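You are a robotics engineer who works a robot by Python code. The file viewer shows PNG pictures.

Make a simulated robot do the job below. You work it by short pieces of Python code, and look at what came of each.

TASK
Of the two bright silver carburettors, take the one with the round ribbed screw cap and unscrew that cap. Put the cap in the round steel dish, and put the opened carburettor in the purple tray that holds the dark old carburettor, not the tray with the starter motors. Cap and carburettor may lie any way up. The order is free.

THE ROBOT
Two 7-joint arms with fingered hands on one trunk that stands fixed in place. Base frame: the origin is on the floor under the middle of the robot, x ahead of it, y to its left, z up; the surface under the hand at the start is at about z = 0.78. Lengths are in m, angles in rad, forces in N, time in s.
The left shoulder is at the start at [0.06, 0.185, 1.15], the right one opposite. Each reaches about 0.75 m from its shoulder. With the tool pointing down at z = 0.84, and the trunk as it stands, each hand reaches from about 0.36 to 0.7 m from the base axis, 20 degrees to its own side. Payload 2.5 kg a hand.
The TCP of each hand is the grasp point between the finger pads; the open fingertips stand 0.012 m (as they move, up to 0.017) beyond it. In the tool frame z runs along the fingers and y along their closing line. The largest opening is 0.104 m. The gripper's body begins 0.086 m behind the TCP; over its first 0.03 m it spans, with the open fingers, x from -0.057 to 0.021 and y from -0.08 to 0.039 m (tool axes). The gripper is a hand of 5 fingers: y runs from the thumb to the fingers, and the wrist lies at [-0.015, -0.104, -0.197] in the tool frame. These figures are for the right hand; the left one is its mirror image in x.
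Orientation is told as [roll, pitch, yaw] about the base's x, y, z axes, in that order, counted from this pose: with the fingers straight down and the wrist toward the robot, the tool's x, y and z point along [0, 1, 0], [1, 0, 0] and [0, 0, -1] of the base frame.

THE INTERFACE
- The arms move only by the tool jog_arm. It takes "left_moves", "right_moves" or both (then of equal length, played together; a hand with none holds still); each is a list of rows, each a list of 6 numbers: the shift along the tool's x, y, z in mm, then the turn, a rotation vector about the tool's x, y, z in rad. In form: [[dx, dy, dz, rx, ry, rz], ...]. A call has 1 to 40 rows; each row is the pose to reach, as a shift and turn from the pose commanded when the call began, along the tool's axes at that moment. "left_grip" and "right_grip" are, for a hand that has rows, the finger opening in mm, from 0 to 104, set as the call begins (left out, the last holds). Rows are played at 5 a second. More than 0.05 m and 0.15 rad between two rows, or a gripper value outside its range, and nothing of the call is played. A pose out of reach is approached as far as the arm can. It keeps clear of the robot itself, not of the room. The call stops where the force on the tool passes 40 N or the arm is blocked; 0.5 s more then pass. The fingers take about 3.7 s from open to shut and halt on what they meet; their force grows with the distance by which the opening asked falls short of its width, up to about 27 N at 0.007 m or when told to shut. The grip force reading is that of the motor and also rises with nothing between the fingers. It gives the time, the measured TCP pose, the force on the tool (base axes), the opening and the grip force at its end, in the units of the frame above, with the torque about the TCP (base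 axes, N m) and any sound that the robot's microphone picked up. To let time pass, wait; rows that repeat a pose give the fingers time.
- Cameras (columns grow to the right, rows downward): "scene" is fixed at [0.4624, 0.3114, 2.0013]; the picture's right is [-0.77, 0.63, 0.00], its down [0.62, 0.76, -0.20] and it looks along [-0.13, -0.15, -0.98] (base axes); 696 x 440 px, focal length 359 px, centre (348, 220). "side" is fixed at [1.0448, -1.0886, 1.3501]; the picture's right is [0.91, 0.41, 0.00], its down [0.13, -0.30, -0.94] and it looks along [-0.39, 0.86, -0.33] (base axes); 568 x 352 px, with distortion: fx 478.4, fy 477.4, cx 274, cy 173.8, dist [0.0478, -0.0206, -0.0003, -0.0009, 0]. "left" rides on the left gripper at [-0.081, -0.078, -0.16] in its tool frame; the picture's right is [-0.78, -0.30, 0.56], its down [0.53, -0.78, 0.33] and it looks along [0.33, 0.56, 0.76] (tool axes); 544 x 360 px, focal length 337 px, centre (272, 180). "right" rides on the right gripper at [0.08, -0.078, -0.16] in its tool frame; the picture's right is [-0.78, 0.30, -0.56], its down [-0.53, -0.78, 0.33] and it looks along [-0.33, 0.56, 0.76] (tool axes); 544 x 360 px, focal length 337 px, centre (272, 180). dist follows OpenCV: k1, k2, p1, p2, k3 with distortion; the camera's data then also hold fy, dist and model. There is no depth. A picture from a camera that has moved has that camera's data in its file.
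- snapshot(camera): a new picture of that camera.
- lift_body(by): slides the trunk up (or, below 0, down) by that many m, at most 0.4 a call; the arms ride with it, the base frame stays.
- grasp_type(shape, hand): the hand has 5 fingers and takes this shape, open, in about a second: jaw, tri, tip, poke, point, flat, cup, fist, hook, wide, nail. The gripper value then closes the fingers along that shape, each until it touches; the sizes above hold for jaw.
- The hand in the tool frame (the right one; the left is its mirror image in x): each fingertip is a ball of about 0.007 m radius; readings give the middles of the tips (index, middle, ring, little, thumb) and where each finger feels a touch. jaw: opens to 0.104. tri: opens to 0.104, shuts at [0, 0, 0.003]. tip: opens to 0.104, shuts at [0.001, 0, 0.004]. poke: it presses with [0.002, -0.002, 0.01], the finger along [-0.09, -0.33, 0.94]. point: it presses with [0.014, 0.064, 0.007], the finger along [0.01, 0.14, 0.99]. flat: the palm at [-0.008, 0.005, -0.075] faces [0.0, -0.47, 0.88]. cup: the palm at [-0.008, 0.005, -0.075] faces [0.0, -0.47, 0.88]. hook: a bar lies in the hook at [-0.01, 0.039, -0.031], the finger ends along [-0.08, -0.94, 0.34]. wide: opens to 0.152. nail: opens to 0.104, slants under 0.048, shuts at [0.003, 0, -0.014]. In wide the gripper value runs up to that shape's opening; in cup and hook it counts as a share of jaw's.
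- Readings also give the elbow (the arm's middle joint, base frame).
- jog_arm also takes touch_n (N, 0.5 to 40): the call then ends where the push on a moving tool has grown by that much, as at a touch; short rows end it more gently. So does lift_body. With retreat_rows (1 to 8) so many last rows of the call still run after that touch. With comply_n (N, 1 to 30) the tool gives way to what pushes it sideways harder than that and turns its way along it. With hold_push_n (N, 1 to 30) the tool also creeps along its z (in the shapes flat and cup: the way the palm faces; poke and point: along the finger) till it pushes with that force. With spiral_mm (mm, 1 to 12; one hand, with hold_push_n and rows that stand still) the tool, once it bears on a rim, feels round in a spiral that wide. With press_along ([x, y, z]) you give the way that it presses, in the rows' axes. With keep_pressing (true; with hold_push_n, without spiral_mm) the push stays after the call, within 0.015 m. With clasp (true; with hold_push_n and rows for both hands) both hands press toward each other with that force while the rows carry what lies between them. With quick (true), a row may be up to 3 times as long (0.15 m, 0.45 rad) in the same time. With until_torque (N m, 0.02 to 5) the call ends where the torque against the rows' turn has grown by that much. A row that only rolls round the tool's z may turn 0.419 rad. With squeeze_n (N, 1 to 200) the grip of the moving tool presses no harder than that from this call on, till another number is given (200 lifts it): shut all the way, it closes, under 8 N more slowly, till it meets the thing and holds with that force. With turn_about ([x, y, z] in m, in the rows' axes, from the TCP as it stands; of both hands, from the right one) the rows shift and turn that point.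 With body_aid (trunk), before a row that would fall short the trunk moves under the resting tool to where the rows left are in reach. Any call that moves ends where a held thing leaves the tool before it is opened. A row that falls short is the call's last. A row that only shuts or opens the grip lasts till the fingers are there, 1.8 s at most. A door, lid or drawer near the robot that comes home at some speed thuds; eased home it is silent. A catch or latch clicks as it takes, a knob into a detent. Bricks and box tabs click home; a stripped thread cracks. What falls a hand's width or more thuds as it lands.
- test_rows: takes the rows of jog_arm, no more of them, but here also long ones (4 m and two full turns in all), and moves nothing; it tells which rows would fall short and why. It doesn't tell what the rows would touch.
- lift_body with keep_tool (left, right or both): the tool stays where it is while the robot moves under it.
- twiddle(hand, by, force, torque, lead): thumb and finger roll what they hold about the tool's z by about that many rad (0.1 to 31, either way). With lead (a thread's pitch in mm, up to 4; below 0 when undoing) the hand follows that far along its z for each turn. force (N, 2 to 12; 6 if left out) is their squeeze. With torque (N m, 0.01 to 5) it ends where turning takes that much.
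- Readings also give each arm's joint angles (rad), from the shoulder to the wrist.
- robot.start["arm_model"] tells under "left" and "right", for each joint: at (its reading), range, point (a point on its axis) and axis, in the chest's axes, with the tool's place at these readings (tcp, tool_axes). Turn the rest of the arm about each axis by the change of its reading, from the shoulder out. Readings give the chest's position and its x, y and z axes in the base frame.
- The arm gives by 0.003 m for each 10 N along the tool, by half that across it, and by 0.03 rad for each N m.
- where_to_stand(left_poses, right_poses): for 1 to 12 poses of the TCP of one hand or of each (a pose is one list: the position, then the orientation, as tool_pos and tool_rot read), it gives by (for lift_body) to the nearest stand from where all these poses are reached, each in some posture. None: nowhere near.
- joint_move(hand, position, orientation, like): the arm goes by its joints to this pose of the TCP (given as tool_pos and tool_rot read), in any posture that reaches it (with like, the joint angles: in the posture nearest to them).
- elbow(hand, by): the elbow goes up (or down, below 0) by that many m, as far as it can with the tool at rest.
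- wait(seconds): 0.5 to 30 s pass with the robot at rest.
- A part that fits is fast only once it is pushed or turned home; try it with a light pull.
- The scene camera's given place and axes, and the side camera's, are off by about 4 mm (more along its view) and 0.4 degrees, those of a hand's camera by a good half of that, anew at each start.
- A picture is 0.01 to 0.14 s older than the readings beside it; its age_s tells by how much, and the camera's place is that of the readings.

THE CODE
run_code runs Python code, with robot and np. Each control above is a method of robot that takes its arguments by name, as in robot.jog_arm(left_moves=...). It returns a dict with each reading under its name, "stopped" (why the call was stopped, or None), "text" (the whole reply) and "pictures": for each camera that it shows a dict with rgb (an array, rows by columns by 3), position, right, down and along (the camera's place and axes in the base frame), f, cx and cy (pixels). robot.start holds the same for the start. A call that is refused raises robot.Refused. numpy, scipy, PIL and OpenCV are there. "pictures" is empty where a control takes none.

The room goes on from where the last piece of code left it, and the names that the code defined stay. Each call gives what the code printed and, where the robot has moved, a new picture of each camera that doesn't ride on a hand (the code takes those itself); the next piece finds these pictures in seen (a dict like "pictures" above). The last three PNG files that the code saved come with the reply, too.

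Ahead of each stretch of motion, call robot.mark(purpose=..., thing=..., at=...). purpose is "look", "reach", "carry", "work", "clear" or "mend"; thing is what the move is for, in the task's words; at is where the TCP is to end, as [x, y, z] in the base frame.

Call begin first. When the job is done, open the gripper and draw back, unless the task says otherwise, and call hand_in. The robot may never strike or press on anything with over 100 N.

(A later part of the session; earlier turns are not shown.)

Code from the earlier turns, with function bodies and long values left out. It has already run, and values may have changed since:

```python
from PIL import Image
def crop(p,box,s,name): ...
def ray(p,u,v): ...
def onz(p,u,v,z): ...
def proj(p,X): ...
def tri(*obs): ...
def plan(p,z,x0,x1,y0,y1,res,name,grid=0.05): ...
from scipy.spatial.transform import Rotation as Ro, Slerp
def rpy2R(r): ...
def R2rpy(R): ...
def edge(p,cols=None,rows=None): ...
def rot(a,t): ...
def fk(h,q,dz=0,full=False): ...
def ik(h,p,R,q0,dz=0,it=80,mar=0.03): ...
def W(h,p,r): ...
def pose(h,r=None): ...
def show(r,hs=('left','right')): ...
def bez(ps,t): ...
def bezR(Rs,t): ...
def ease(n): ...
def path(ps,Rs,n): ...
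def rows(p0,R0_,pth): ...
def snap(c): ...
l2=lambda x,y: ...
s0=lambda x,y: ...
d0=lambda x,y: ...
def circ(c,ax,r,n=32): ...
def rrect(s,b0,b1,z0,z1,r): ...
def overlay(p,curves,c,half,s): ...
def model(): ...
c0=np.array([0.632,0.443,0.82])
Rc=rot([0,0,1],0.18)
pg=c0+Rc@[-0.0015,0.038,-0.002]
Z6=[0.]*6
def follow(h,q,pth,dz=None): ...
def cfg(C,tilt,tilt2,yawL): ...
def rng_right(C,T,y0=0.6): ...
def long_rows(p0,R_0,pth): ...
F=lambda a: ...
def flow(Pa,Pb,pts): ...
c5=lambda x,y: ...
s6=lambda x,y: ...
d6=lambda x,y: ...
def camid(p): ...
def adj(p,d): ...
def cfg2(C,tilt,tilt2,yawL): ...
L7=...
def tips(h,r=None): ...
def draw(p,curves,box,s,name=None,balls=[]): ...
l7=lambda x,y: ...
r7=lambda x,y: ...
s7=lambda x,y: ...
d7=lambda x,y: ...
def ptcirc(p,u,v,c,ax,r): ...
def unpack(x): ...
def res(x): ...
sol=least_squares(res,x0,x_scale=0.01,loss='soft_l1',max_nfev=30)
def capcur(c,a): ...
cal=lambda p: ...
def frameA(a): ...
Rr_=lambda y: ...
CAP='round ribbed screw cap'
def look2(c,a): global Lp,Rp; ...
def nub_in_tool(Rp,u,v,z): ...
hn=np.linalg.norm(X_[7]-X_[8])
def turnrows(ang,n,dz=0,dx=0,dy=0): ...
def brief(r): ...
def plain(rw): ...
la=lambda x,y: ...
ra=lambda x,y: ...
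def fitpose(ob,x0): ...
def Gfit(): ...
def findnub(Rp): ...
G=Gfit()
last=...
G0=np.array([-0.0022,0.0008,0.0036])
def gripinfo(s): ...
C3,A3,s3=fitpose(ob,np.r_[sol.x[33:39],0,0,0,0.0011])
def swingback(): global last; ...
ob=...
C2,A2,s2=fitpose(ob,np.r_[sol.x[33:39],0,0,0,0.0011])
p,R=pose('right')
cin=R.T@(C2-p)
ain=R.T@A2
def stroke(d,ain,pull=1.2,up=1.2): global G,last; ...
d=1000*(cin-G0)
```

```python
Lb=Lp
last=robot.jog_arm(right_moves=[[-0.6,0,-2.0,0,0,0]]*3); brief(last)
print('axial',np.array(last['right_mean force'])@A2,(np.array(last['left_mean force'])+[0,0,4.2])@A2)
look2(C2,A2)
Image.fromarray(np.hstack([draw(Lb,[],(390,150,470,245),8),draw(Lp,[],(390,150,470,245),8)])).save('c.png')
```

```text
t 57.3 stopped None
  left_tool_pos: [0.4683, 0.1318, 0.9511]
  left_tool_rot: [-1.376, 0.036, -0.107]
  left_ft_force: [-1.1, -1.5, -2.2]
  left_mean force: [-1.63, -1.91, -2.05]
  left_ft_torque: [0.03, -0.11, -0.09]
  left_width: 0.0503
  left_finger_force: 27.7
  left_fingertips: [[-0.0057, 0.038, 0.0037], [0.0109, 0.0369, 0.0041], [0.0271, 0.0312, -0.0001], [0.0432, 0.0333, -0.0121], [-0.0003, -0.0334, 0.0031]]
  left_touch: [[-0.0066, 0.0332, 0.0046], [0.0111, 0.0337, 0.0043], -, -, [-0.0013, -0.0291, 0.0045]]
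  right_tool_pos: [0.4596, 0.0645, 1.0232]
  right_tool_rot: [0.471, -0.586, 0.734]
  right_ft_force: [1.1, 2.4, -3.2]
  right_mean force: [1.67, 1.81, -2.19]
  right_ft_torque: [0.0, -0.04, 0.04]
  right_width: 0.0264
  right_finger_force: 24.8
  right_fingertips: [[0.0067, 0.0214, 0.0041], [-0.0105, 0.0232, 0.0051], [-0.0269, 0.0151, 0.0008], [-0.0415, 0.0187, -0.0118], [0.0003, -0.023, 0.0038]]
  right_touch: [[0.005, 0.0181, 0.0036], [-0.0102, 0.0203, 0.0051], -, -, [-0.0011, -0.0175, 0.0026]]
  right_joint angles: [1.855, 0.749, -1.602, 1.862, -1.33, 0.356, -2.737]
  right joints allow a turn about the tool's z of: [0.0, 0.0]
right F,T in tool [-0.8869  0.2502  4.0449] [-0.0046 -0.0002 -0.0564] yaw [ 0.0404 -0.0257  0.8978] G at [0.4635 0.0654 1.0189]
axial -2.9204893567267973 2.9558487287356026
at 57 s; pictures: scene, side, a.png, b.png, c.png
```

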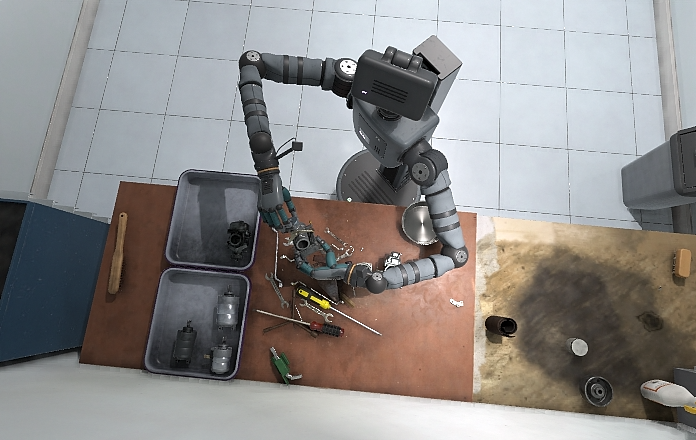

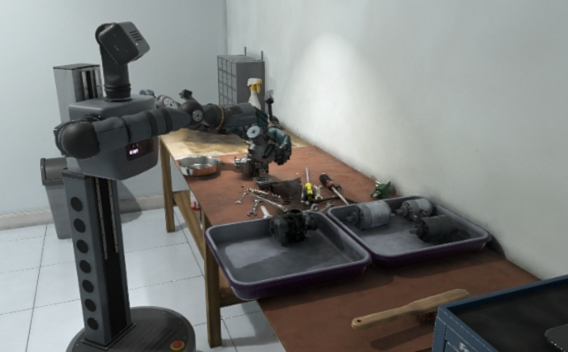

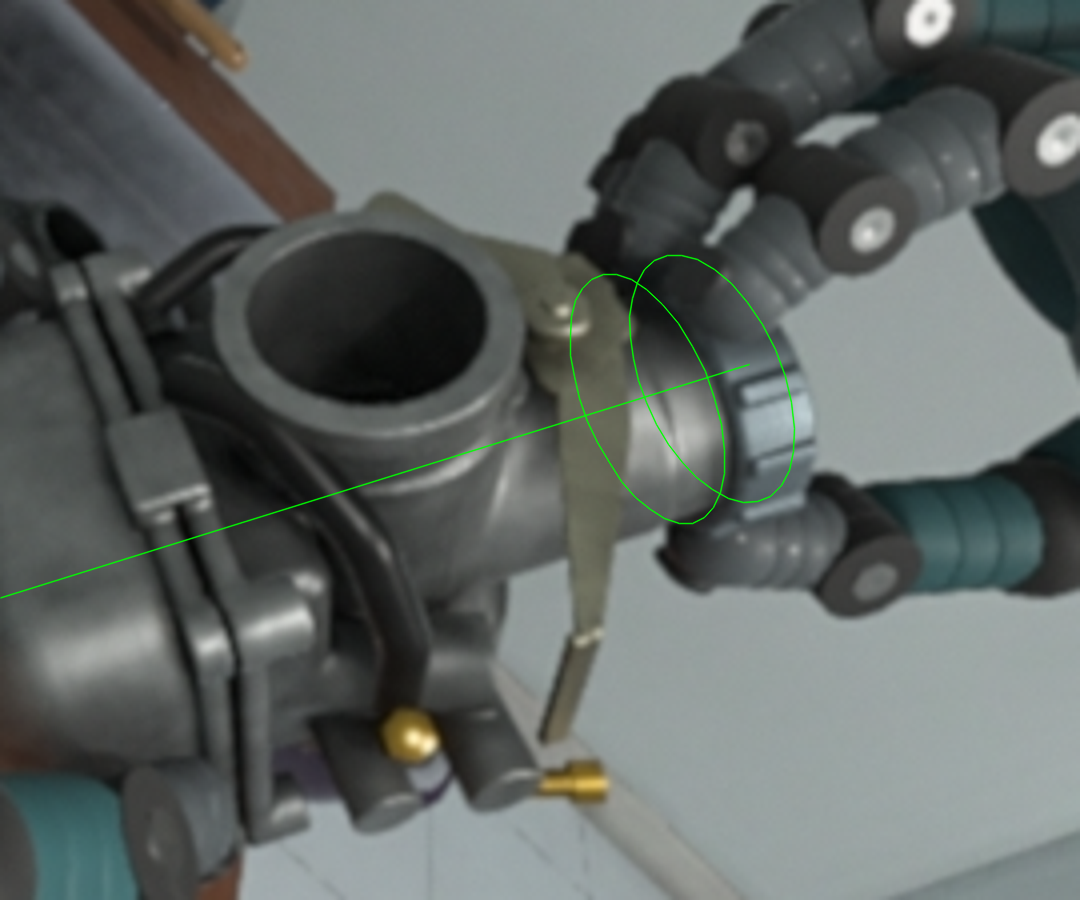

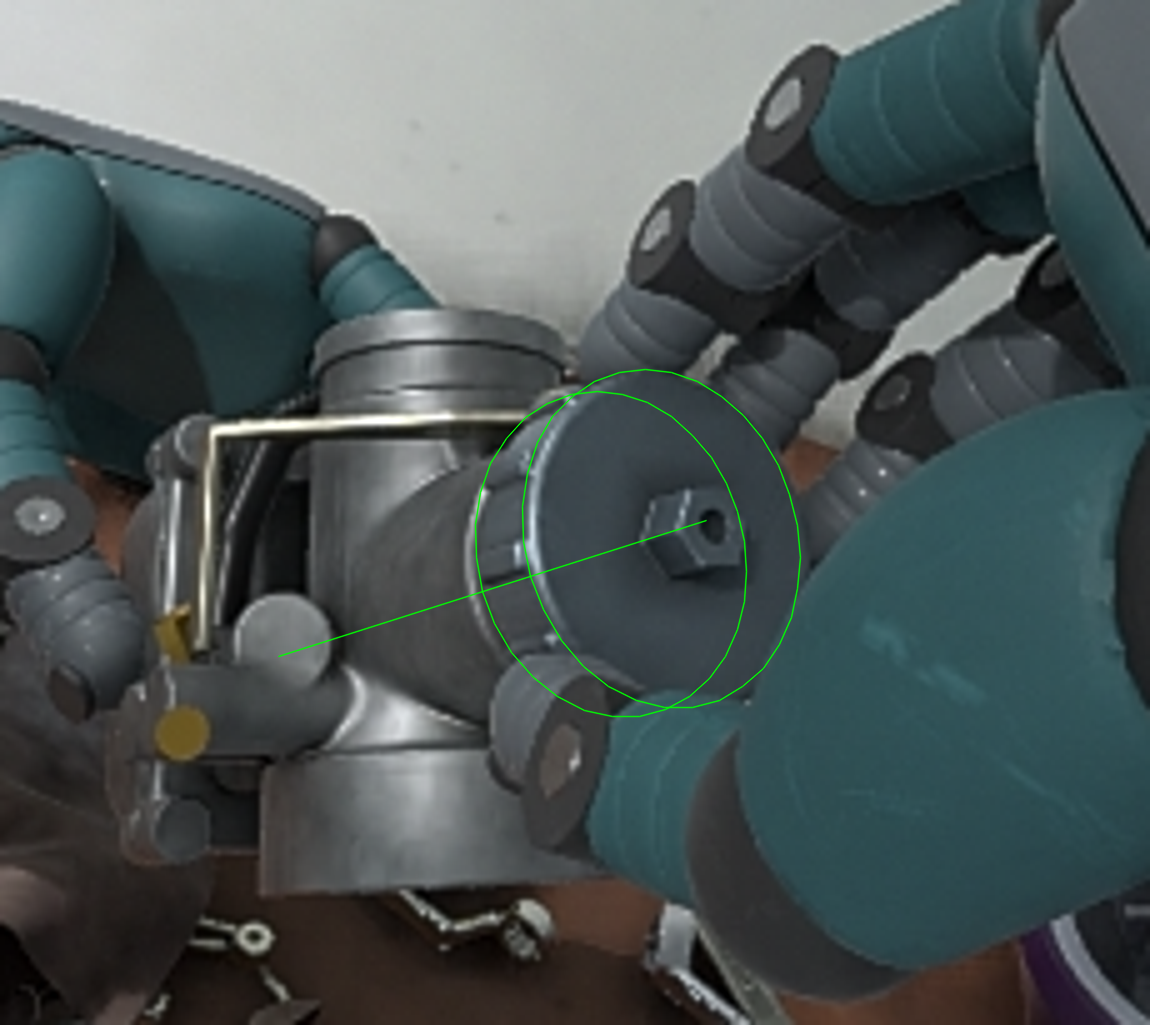

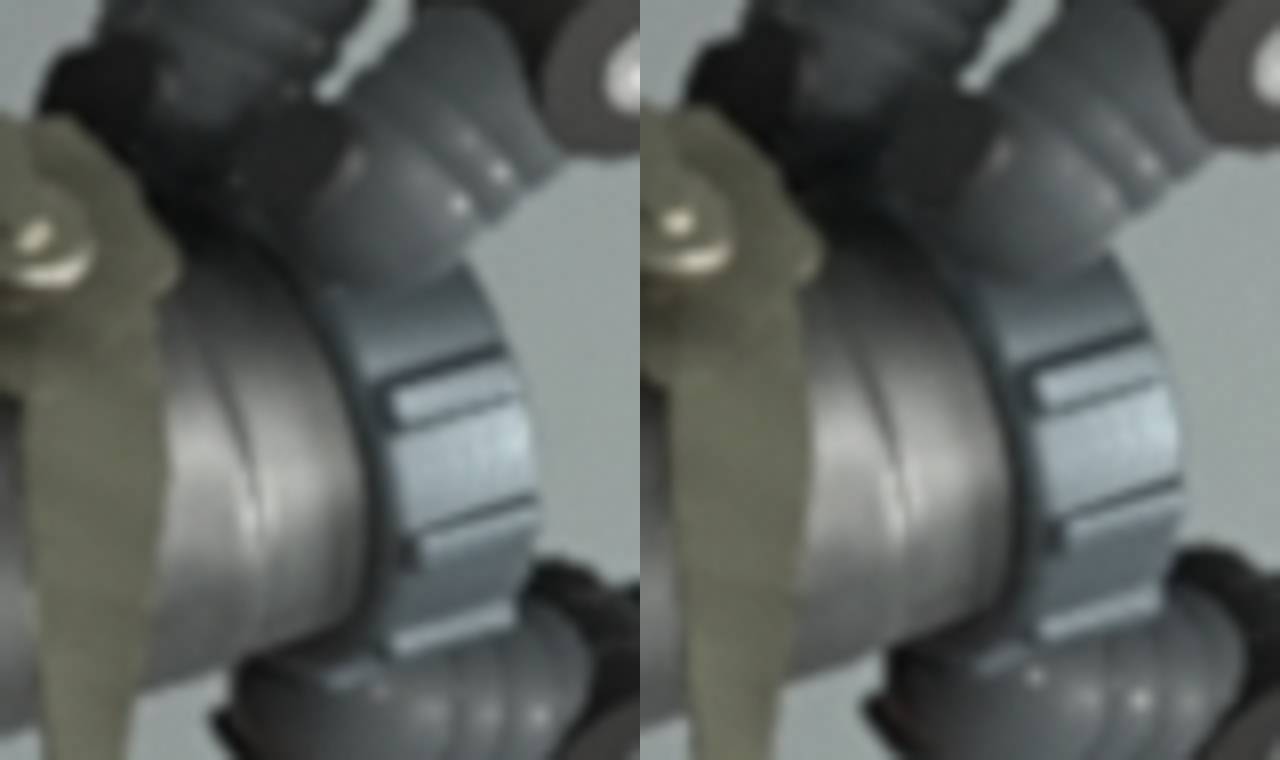

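```python
def swingback(dz):
    global last
    robot.mark(purpose='work',thing=CAP,at=F(pose('right')[0]))
    last=robot.jog_arm(right_moves=[[0,0,dz,0,0,0]]*5,right_grip=55); print(last['right_width'],last['stopped'],last['left_tool_pos'])
    look2(C2,A2);nb=nub_in_tool(Rp,*findnub(Rp),0.004-hn);print('after opening',findnub(Rp),nb)
    e=500*(nb[:2]-G0[:2])
    if last['right_width']>0.05 and np.linalg.norm(e)<3:
        last=robot.jog_arm(right_moves=turnrows(2.5,12,0,e[0],e[1]),turn_about=F(G0)); brief(last)
        look2(C2,A2);print(findnub(Rp),nub_in_tool(Rp,*findnub(Rp),0.0036-hn))
swingback(2.7)
```

```text
0.0544 None [0.4695, 0.133, 0.9512]
after opening (np.float64(285.9375), np.float64(249.4375)) [-0.0069 -0.0033 -0.009 ]
at 59 s; pictures: scene, side, a.png, b.png
```

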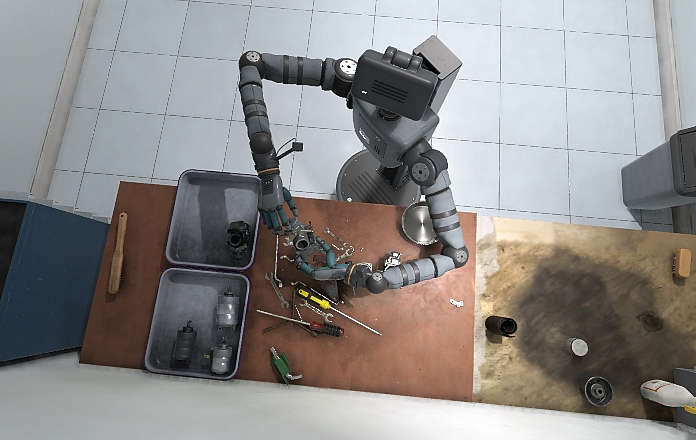

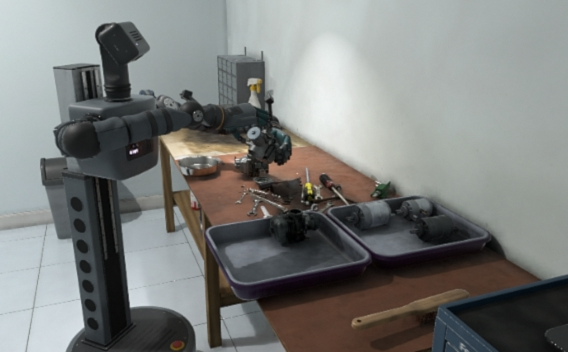

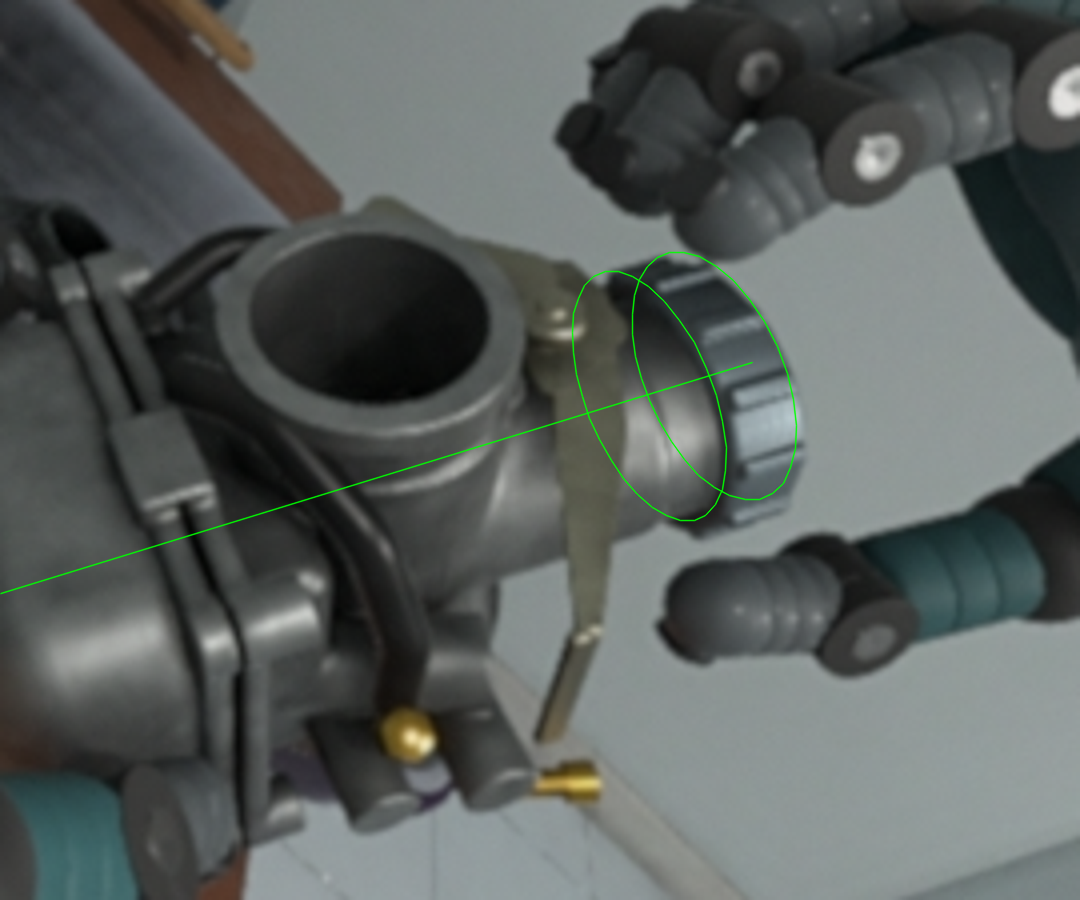

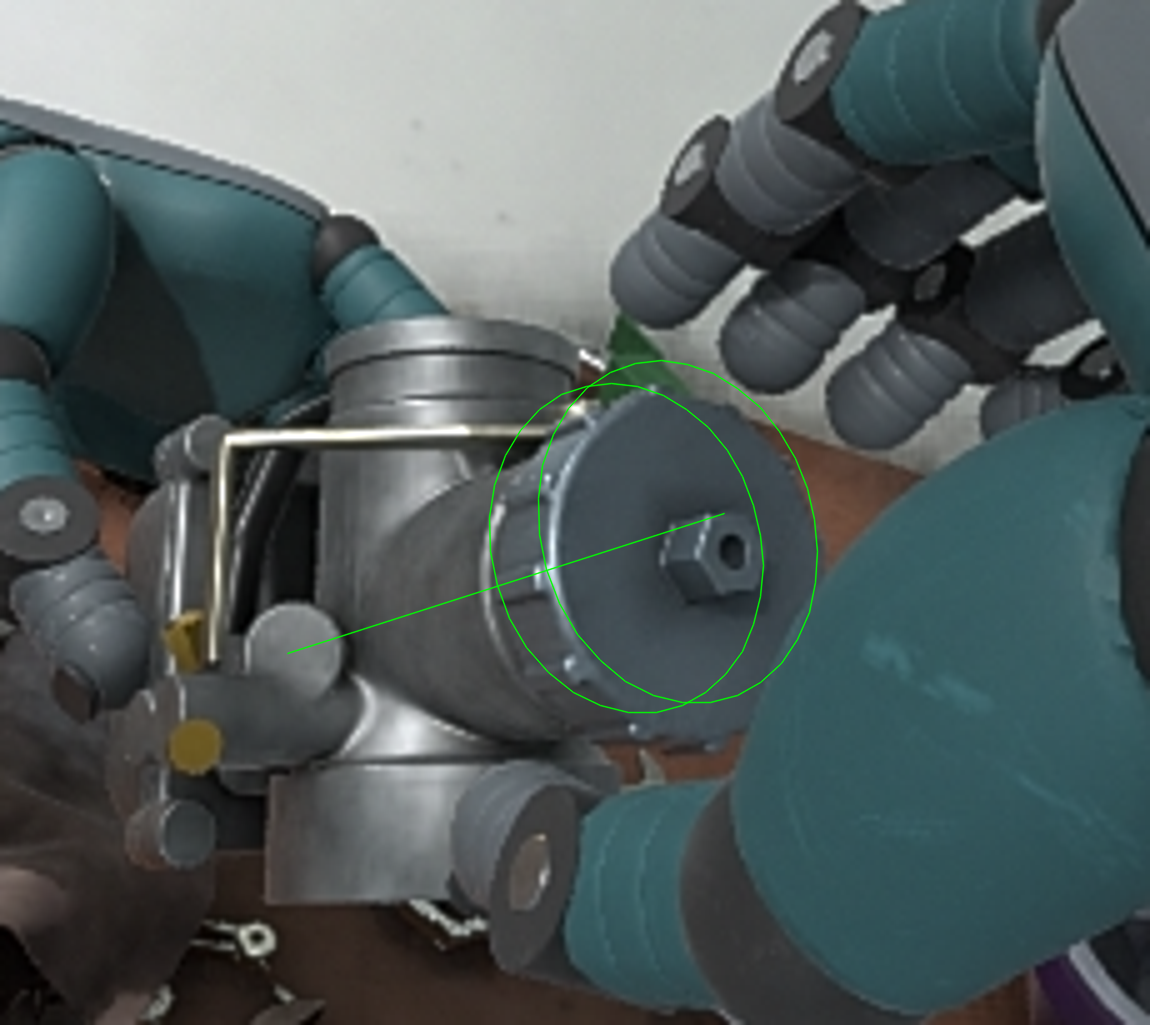

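```python
e=0.7*np.array([-4.7,-4.1])
rw=[[float(e[0]*min(1,3*t)),float(e[1]*min(1,3*t)),0.,0.,0.,float(2.5*t)] for t in ease(12)]
last=robot.jog_arm(right_moves=rw,turn_about=F(G0)); brief(last)
look2(C2,A2);print(findnub(Rp),nub_in_tool(Rp,*findnub(Rp),0.0036-hn))
```

```text
t 61.5 stopped None
  left_tool_pos: [0.4694, 0.1331, 0.9513]
  left_tool_rot: [-1.375, 0.04, -0.104]
  left_ft_force: [0.2, 0.1, -4.5]
  left_ft_torque: [0.06, 0.03, -0.02]
  left_width: 0.0504
  left_finger_force: 27.0
  left_fingertips: [[-0.0057, 0.038, 0.0037], [0.0109, 0.0369, 0.0041], [0.0271, 0.0312, -0.0001], [0.0432, 0.0333, -0.0121], [0.0003, -0.034, 0.0028]]
  left_touch: [[-0.0067, 0.0347, 0.0041], [0.0107, 0.0326, 0.0044], -, -, [0.0002, -0.0288, 0.0028]]
  right_tool_pos: [0.4641, 0.0636, 1.0199]
  right_tool_rot: [0.04, 0.729, -1.603]
  right_ft_force: [0.5, 0.9, -0.2]
  right_ft_torque: [-0.01, 0.03, 0.04]
  right_width: 0.0548
  right_finger_force: 0.1
  right_fingertips: [[0.006, 0.0353, 0.0037], [-0.0109, 0.0348, 0.0028], [-0.0279, 0.0342, 0.0014], [-0.0434, 0.0371, -0.0114], [-0.0004, -0.0366, 0.0038]]
  right_joint angles: [2.197, 0.079, -1.759, 1.044, -0.949, 1.684, -0.541]
  right joints allow a turn about the tool's z of: [0.524, -2.269]
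right F,T in tool [ 0.44   -0.5497  0.7773] [-0.0105 -0.0488 -0.0105] yaw [ 0.0363  0.0296 -1.5986] G at [0.4601 0.0661 1.0164]
(np.float64(278.3125), np.float64(241.6875)) [-0.0014 -0.0006 -0.0094]
at 61 s; pictures: scene, side, a.png, b.png
```

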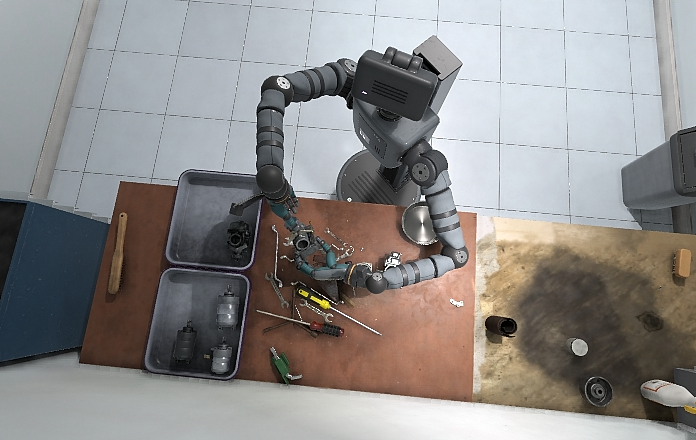

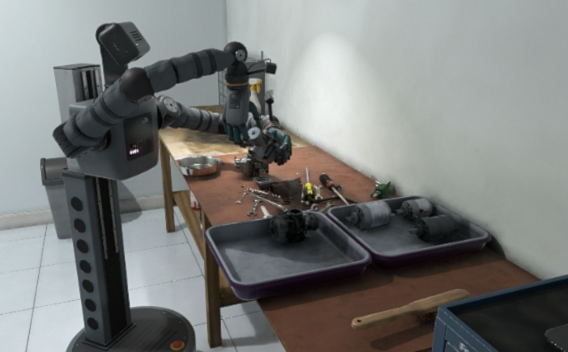

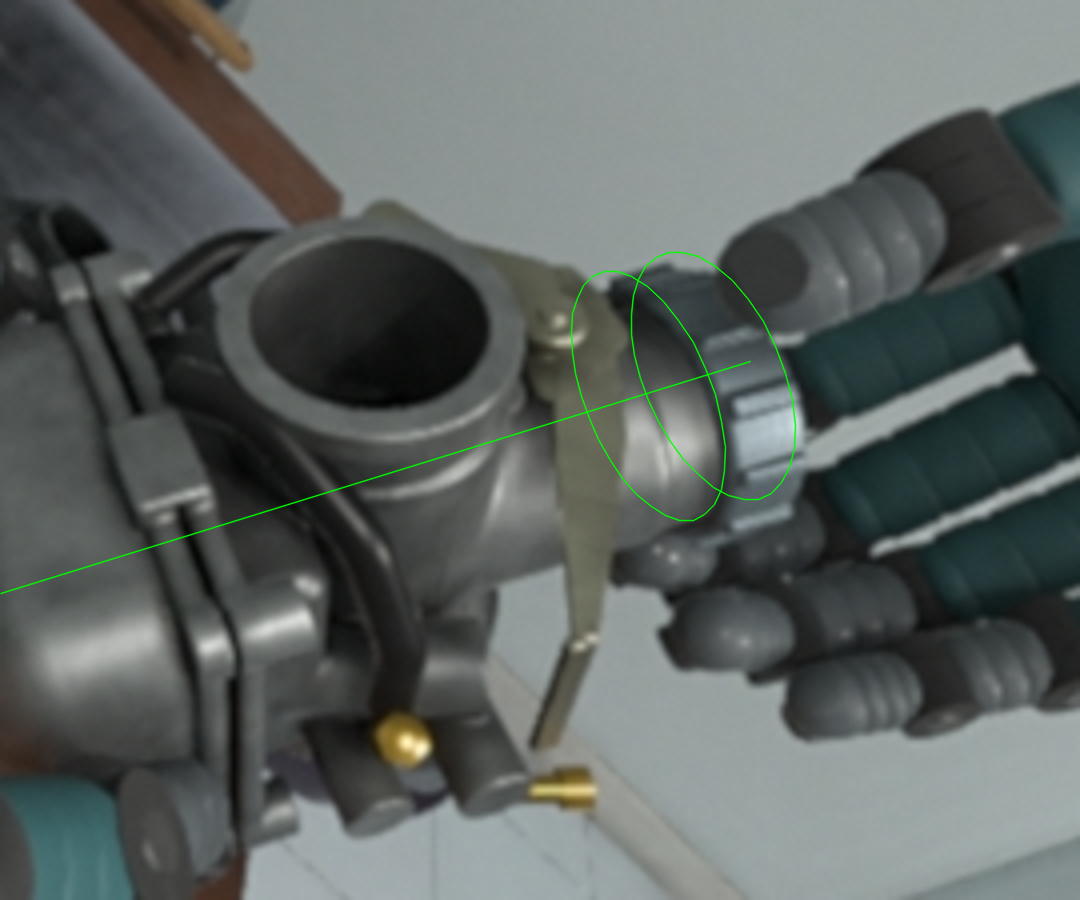

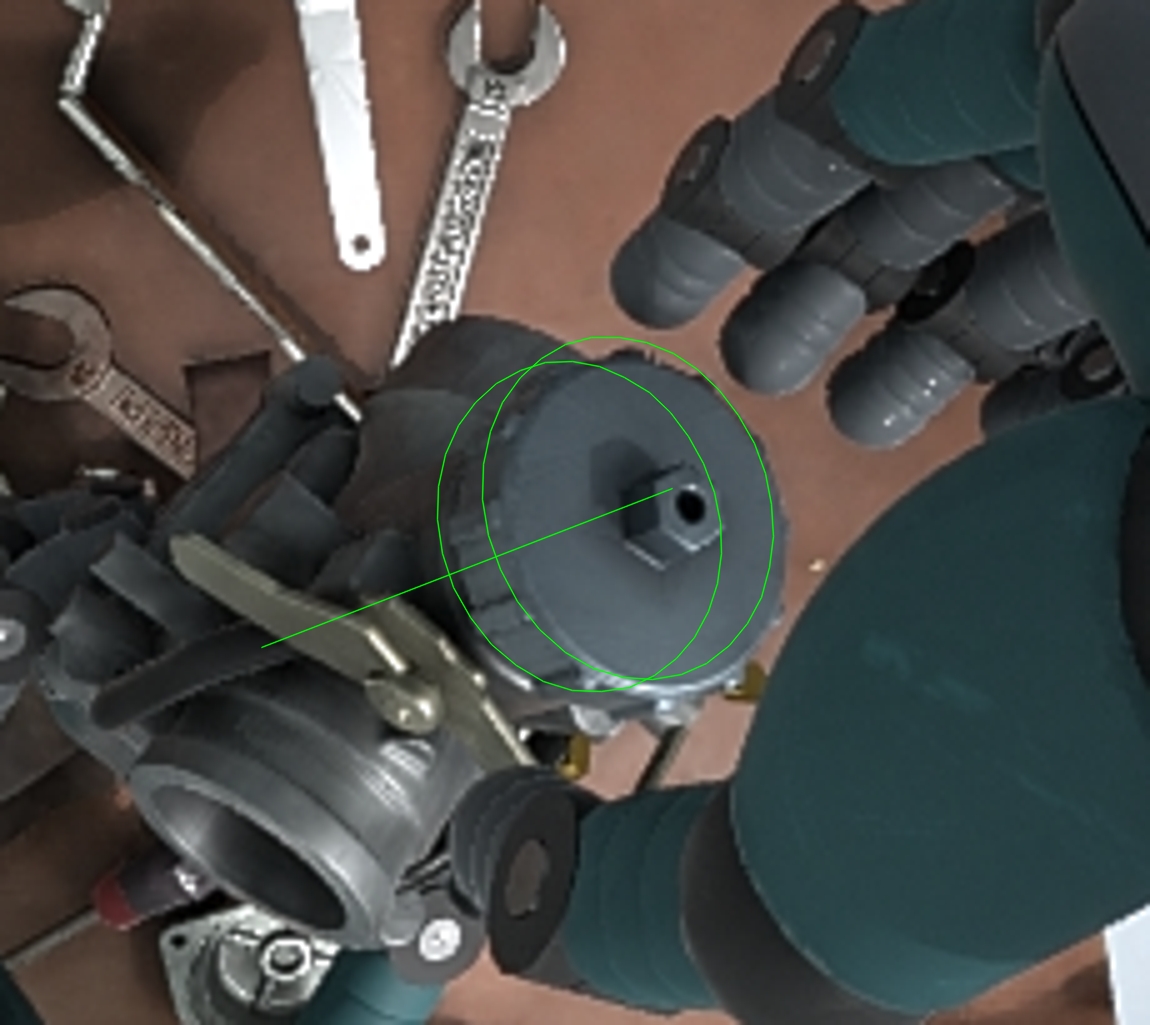

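```python
ob={'bore':[la(369,324),ra(249,857)],'pivot':[la(558,318),ra(403,703)],'ltip':[la(584,642)],'brass2':[la(404,739)],'btip':[la(595,790)],'boss1':[la(378,818)],'boss2':[la(495,795)],'nub':[ra(691,507)]}
C2,A2,s2=fitpose(ob,np.r_[sol.x[33:39],0,0,0,0.0015]);print(C2,A2,s2.x[6:],np.sqrt(np.mean(s2.fun**2)));gripinfo(s2)
p,R=pose('right');cin=R.T@(C2-p);ain=R.T@A2;print('cap in tool',cin,ain)
d=1000*(cin-G0);print(d)
Lb=Lp
if np.abs(d).max()<6:
    stroke(d,ain,pull=2.8,up=0.5)
    if 'right_mean force' in last: print('axial',np.array(last['right_mean force'])@A2,(np.array(last['left_mean force'])+[0,0,4.2])@A2)
    Image.fromarray(np.hstack([draw(Lb,[],(390,150,470,245),8),draw(Lp,[],(390,150,470,245),8)])).save('c.png')
```

```text
[0.4629 0.0665 1.0171] [-0.0648 -0.6747  0.7352] [ 0.     -0.0006 -0.0004  0.0014] 0.9296613983410154
left tips in carb frame (b,s,z)
 [[ 0.0378  0.0329  0.0057]
 [ 0.0376  0.0467 -0.0036]
 [ 0.0324  0.0625 -0.0095]
 [ 0.0338  0.0825 -0.0078]
 [-0.0333  0.0368 -0.0066]]
cap in tool [-0.0015 -0.0002  0.0039] [-0.003   0.0148 -0.9999]
[ 0.7004 -1.0282  0.3241]
grip None 0.0283 26.6 [-0.0021  0.0015  0.004 ] [-0.14, -0.05, 0.27] [[0.0078, 0.0229, 0.0043], [-0.0111, 0.0233, 0.0037], [-0.0269, 0.0168, 0.0004], [-0.0422, 0.0188, -0.0116], [0.0003, -0.0219, 0.0025]]
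t 66.3 stopped None
  left_tool_pos: [0.4684, 0.1324, 0.9505]
  left_tool_rot: [-1.376, 0.036, -0.104]
  left_ft_force: [-1.1, -2.3, -1.4]
  left_mean force: [-1.6, -1.48, -2.74]
  left_ft_torque: [0.04, -0.05, 0.0]
  left_width: 0.0505
  left_finger_force: 27.0
  left_fingertips: [[-0.0057, 0.038, 0.0037], [0.0109, 0.0369, 0.0041], [0.0271, 0.0312, -0.0001], [0.0432, 0.0333, -0.0121], [-0.0014, -0.0342, 0.0028]]
  left_touch: [[-0.0067, 0.0343, 0.004], [0.0111, 0.0321, 0.0042], -, -, [-0.0001, -0.029, 0.003]]
  right_tool_pos: [0.4628, 0.0617, 1.0221]
  right_tool_rot: [0.481, -0.592, 0.733]
  right_ft_force: [1.3, 1.9, -1.1]
  right_mean force: [0.95, 1.76, -1.67]
  right_ft_torque: [0.06, -0.02, -0.07]
  right_width: 0.0277
  right_finger_force: 21.7
  right_fingertips: [[0.0065, 0.0224, 0.0052], [-0.0117, 0.024, 0.0037], [-0.0272, 0.0157, 0.0007], [-0.0422, 0.0188, -0.0116], [-0.0005, -0.0231, 0.0038]]
  right_touch: [[0.0062, 0.0198, 0.0035], [-0.0102, 0.0191, 0.0045], -, -, [0.0002, -0.0185, 0.0028]]
  right_joint angles: [1.887, 0.756, -1.656, 1.857, -1.232, 0.312, -2.822]
  right joints allow a turn about the tool's z of: [0.0, 0.0]
right F,T in tool [-0.5193  1.2428  2.1669] [-0.0837 -0.0132  0.0415] yaw [ 0.0517 -0.0268  0.8999] G at [0.4657 0.0637 1.0187]
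axial -2.476870678088661 2.1756524580792633
at 66 s; pictures: scene, side, a.png, b.png, c.png
```

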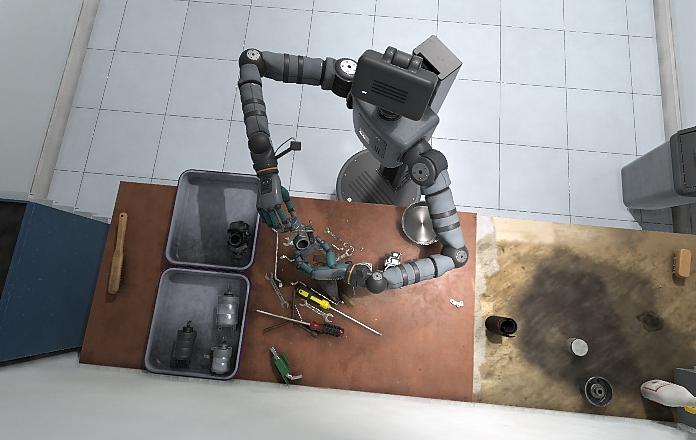

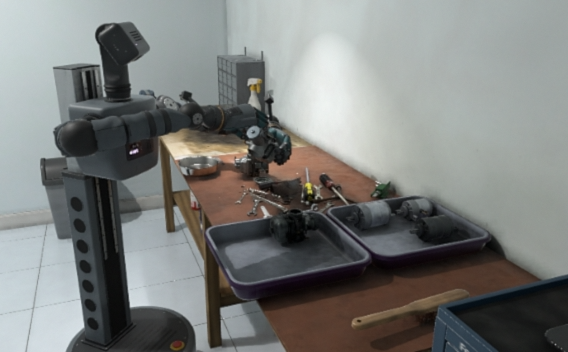

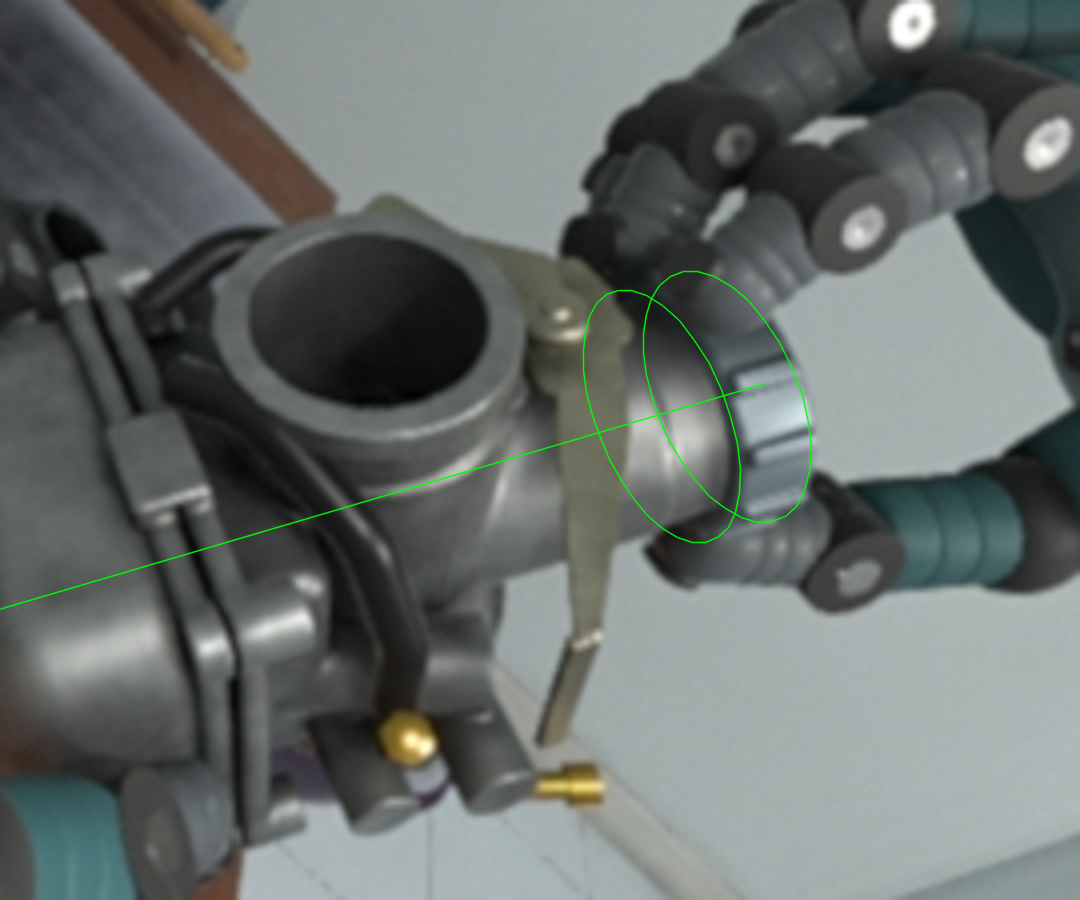

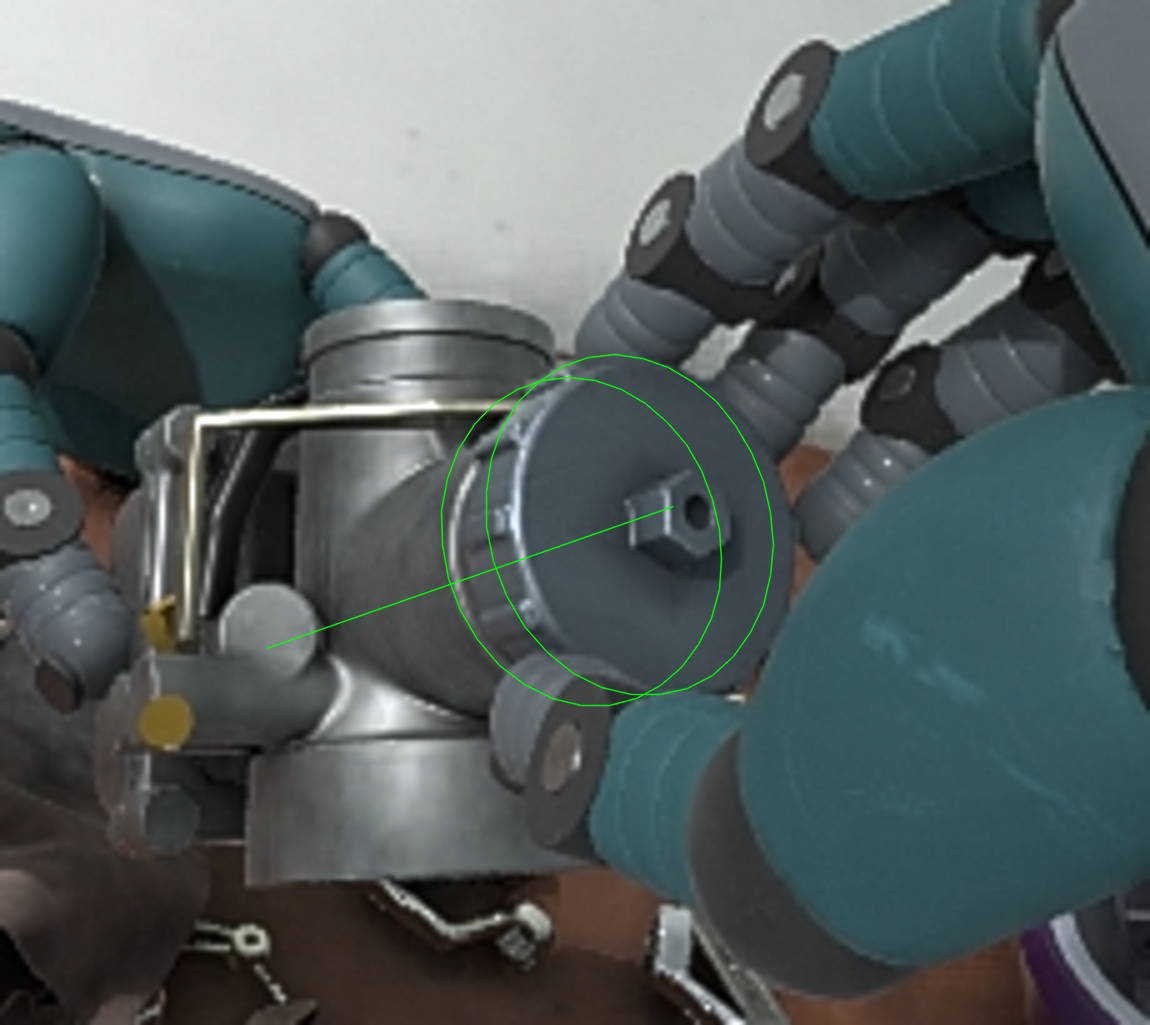

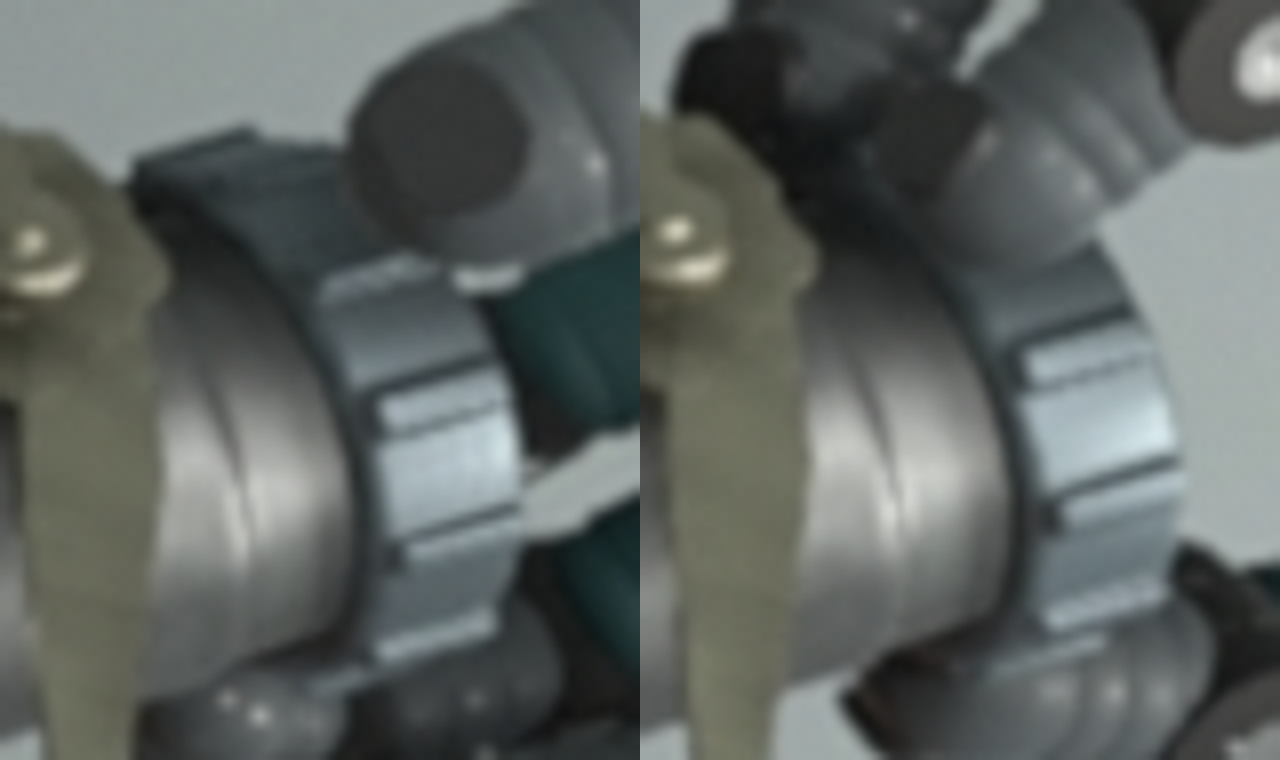

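```python
def swingback(dz,ang=2.5):
    global last
    robot.mark(purpose='work',thing=CAP,at=F(pose('right')[0]))
    last=robot.jog_arm(right_moves=[[0,0,dz,0,0,0]]*5,right_grip=56); print(last['right_width'],last['stopped'],last['left_tool_pos'])
    look2(C2,A2);nb=nub_in_tool(Rp,*findnub(Rp),0.004-hn);print('after opening',findnub(Rp),nb)
    e=700*(nb[:2]-G0[:2])
    if last['right_width']>0.05 and np.linalg.norm(e)<5.5:
        rw=[[float(e[0]*min(1,3*t)),float(e[1]*min(1,3*t)),0.,0.,0.,float(ang*t)] for t in ease(12)]
        last=robot.jog_arm(right_moves=rw,turn_about=F(G0)); brief(last)
        look2(C2,A2);print(findnub(Rp),nub_in_tool(Rp,*findnub(Rp),0.0036-hn))
t=robot.test_rows(right_moves=plain(turnrows(2.65,10)));print(t['text'])
if 'every row' in t['text']: swingback(2.4,2.65)
```

```text
every row is in reach
right fingertips at the last pose, as now bent (base frame): [[0.469, 0.046, 1.003], [0.45, 0.048, 1.004], [0.437, 0.054, 1.013], [0.42, 0.047, 1.022], [0.47, 0.079, 1.036]]
0.0554 None [0.4684, 0.1338, 0.9502]
after opening (np.float64(282.8125), np.float64(245.9375)) [-0.0057 -0.001  -0.009 ]
t 70.6 stopped None
  left_tool_pos: [0.4684, 0.134, 0.9502]
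  left_tool_rot: [-1.377, 0.039, -0.105]
  left_ft_force: [0.5, 0.0, -5.0]
  left_ft_torque: [0.07, 0.0, -0.02]
  left_width: 0.0505
  left_finger_force: 26.9
  left_fingertips: [[-0.0057, 0.038, 0.0037], [0.0109, 0.0369, 0.0041], [0.0271, 0.0312, -0.0001], [0.0432, 0.0333, -0.0121], [-0.0001, -0.0342, 0.0021]]
  left_touch: [[-0.0057, 0.0337, 0.0045], [0.0108, 0.0325, 0.0038], -, -, [0.0008, -0.029, 0.003]]
  right_tool_pos: [0.4658, 0.0606, 1.0187]
  right_tool_rot: [-0.101, 0.735, -1.811]
  right_ft_force: [-0.6, -0.5, 0.0]
  right_ft_torque: [0.02, 0.01, -0.04]
  right_width: 0.056
  right_finger_force: 0.0
  right_fingertips: [[0.0062, 0.0348, 0.0036], [-0.0107, 0.0346, 0.0029], [-0.028, 0.0348, -0.0003], [-0.0428, 0.0387, -0.0116], [0.0008, -0.0358, 0.0028]]
  right_joint angles: [2.199, 0.038, -1.826, 0.93, -0.827, 1.731, -0.497]
  right joints allow a turn about the tool's z of: [0.524, -2.269]
right F,T in tool [-0.5039  0.4662 -0.3725] [0.0209 0.0161 0.0375] yaw [ 0.0421  0.043  -1.7527] G at [0.4633 0.063  1.0153]
(np.float64(279.9375), np.float64(244.3125)) [-0.003  -0.0013 -0.0094]
at 71 s; pictures: scene, side, a.png, b.png
```

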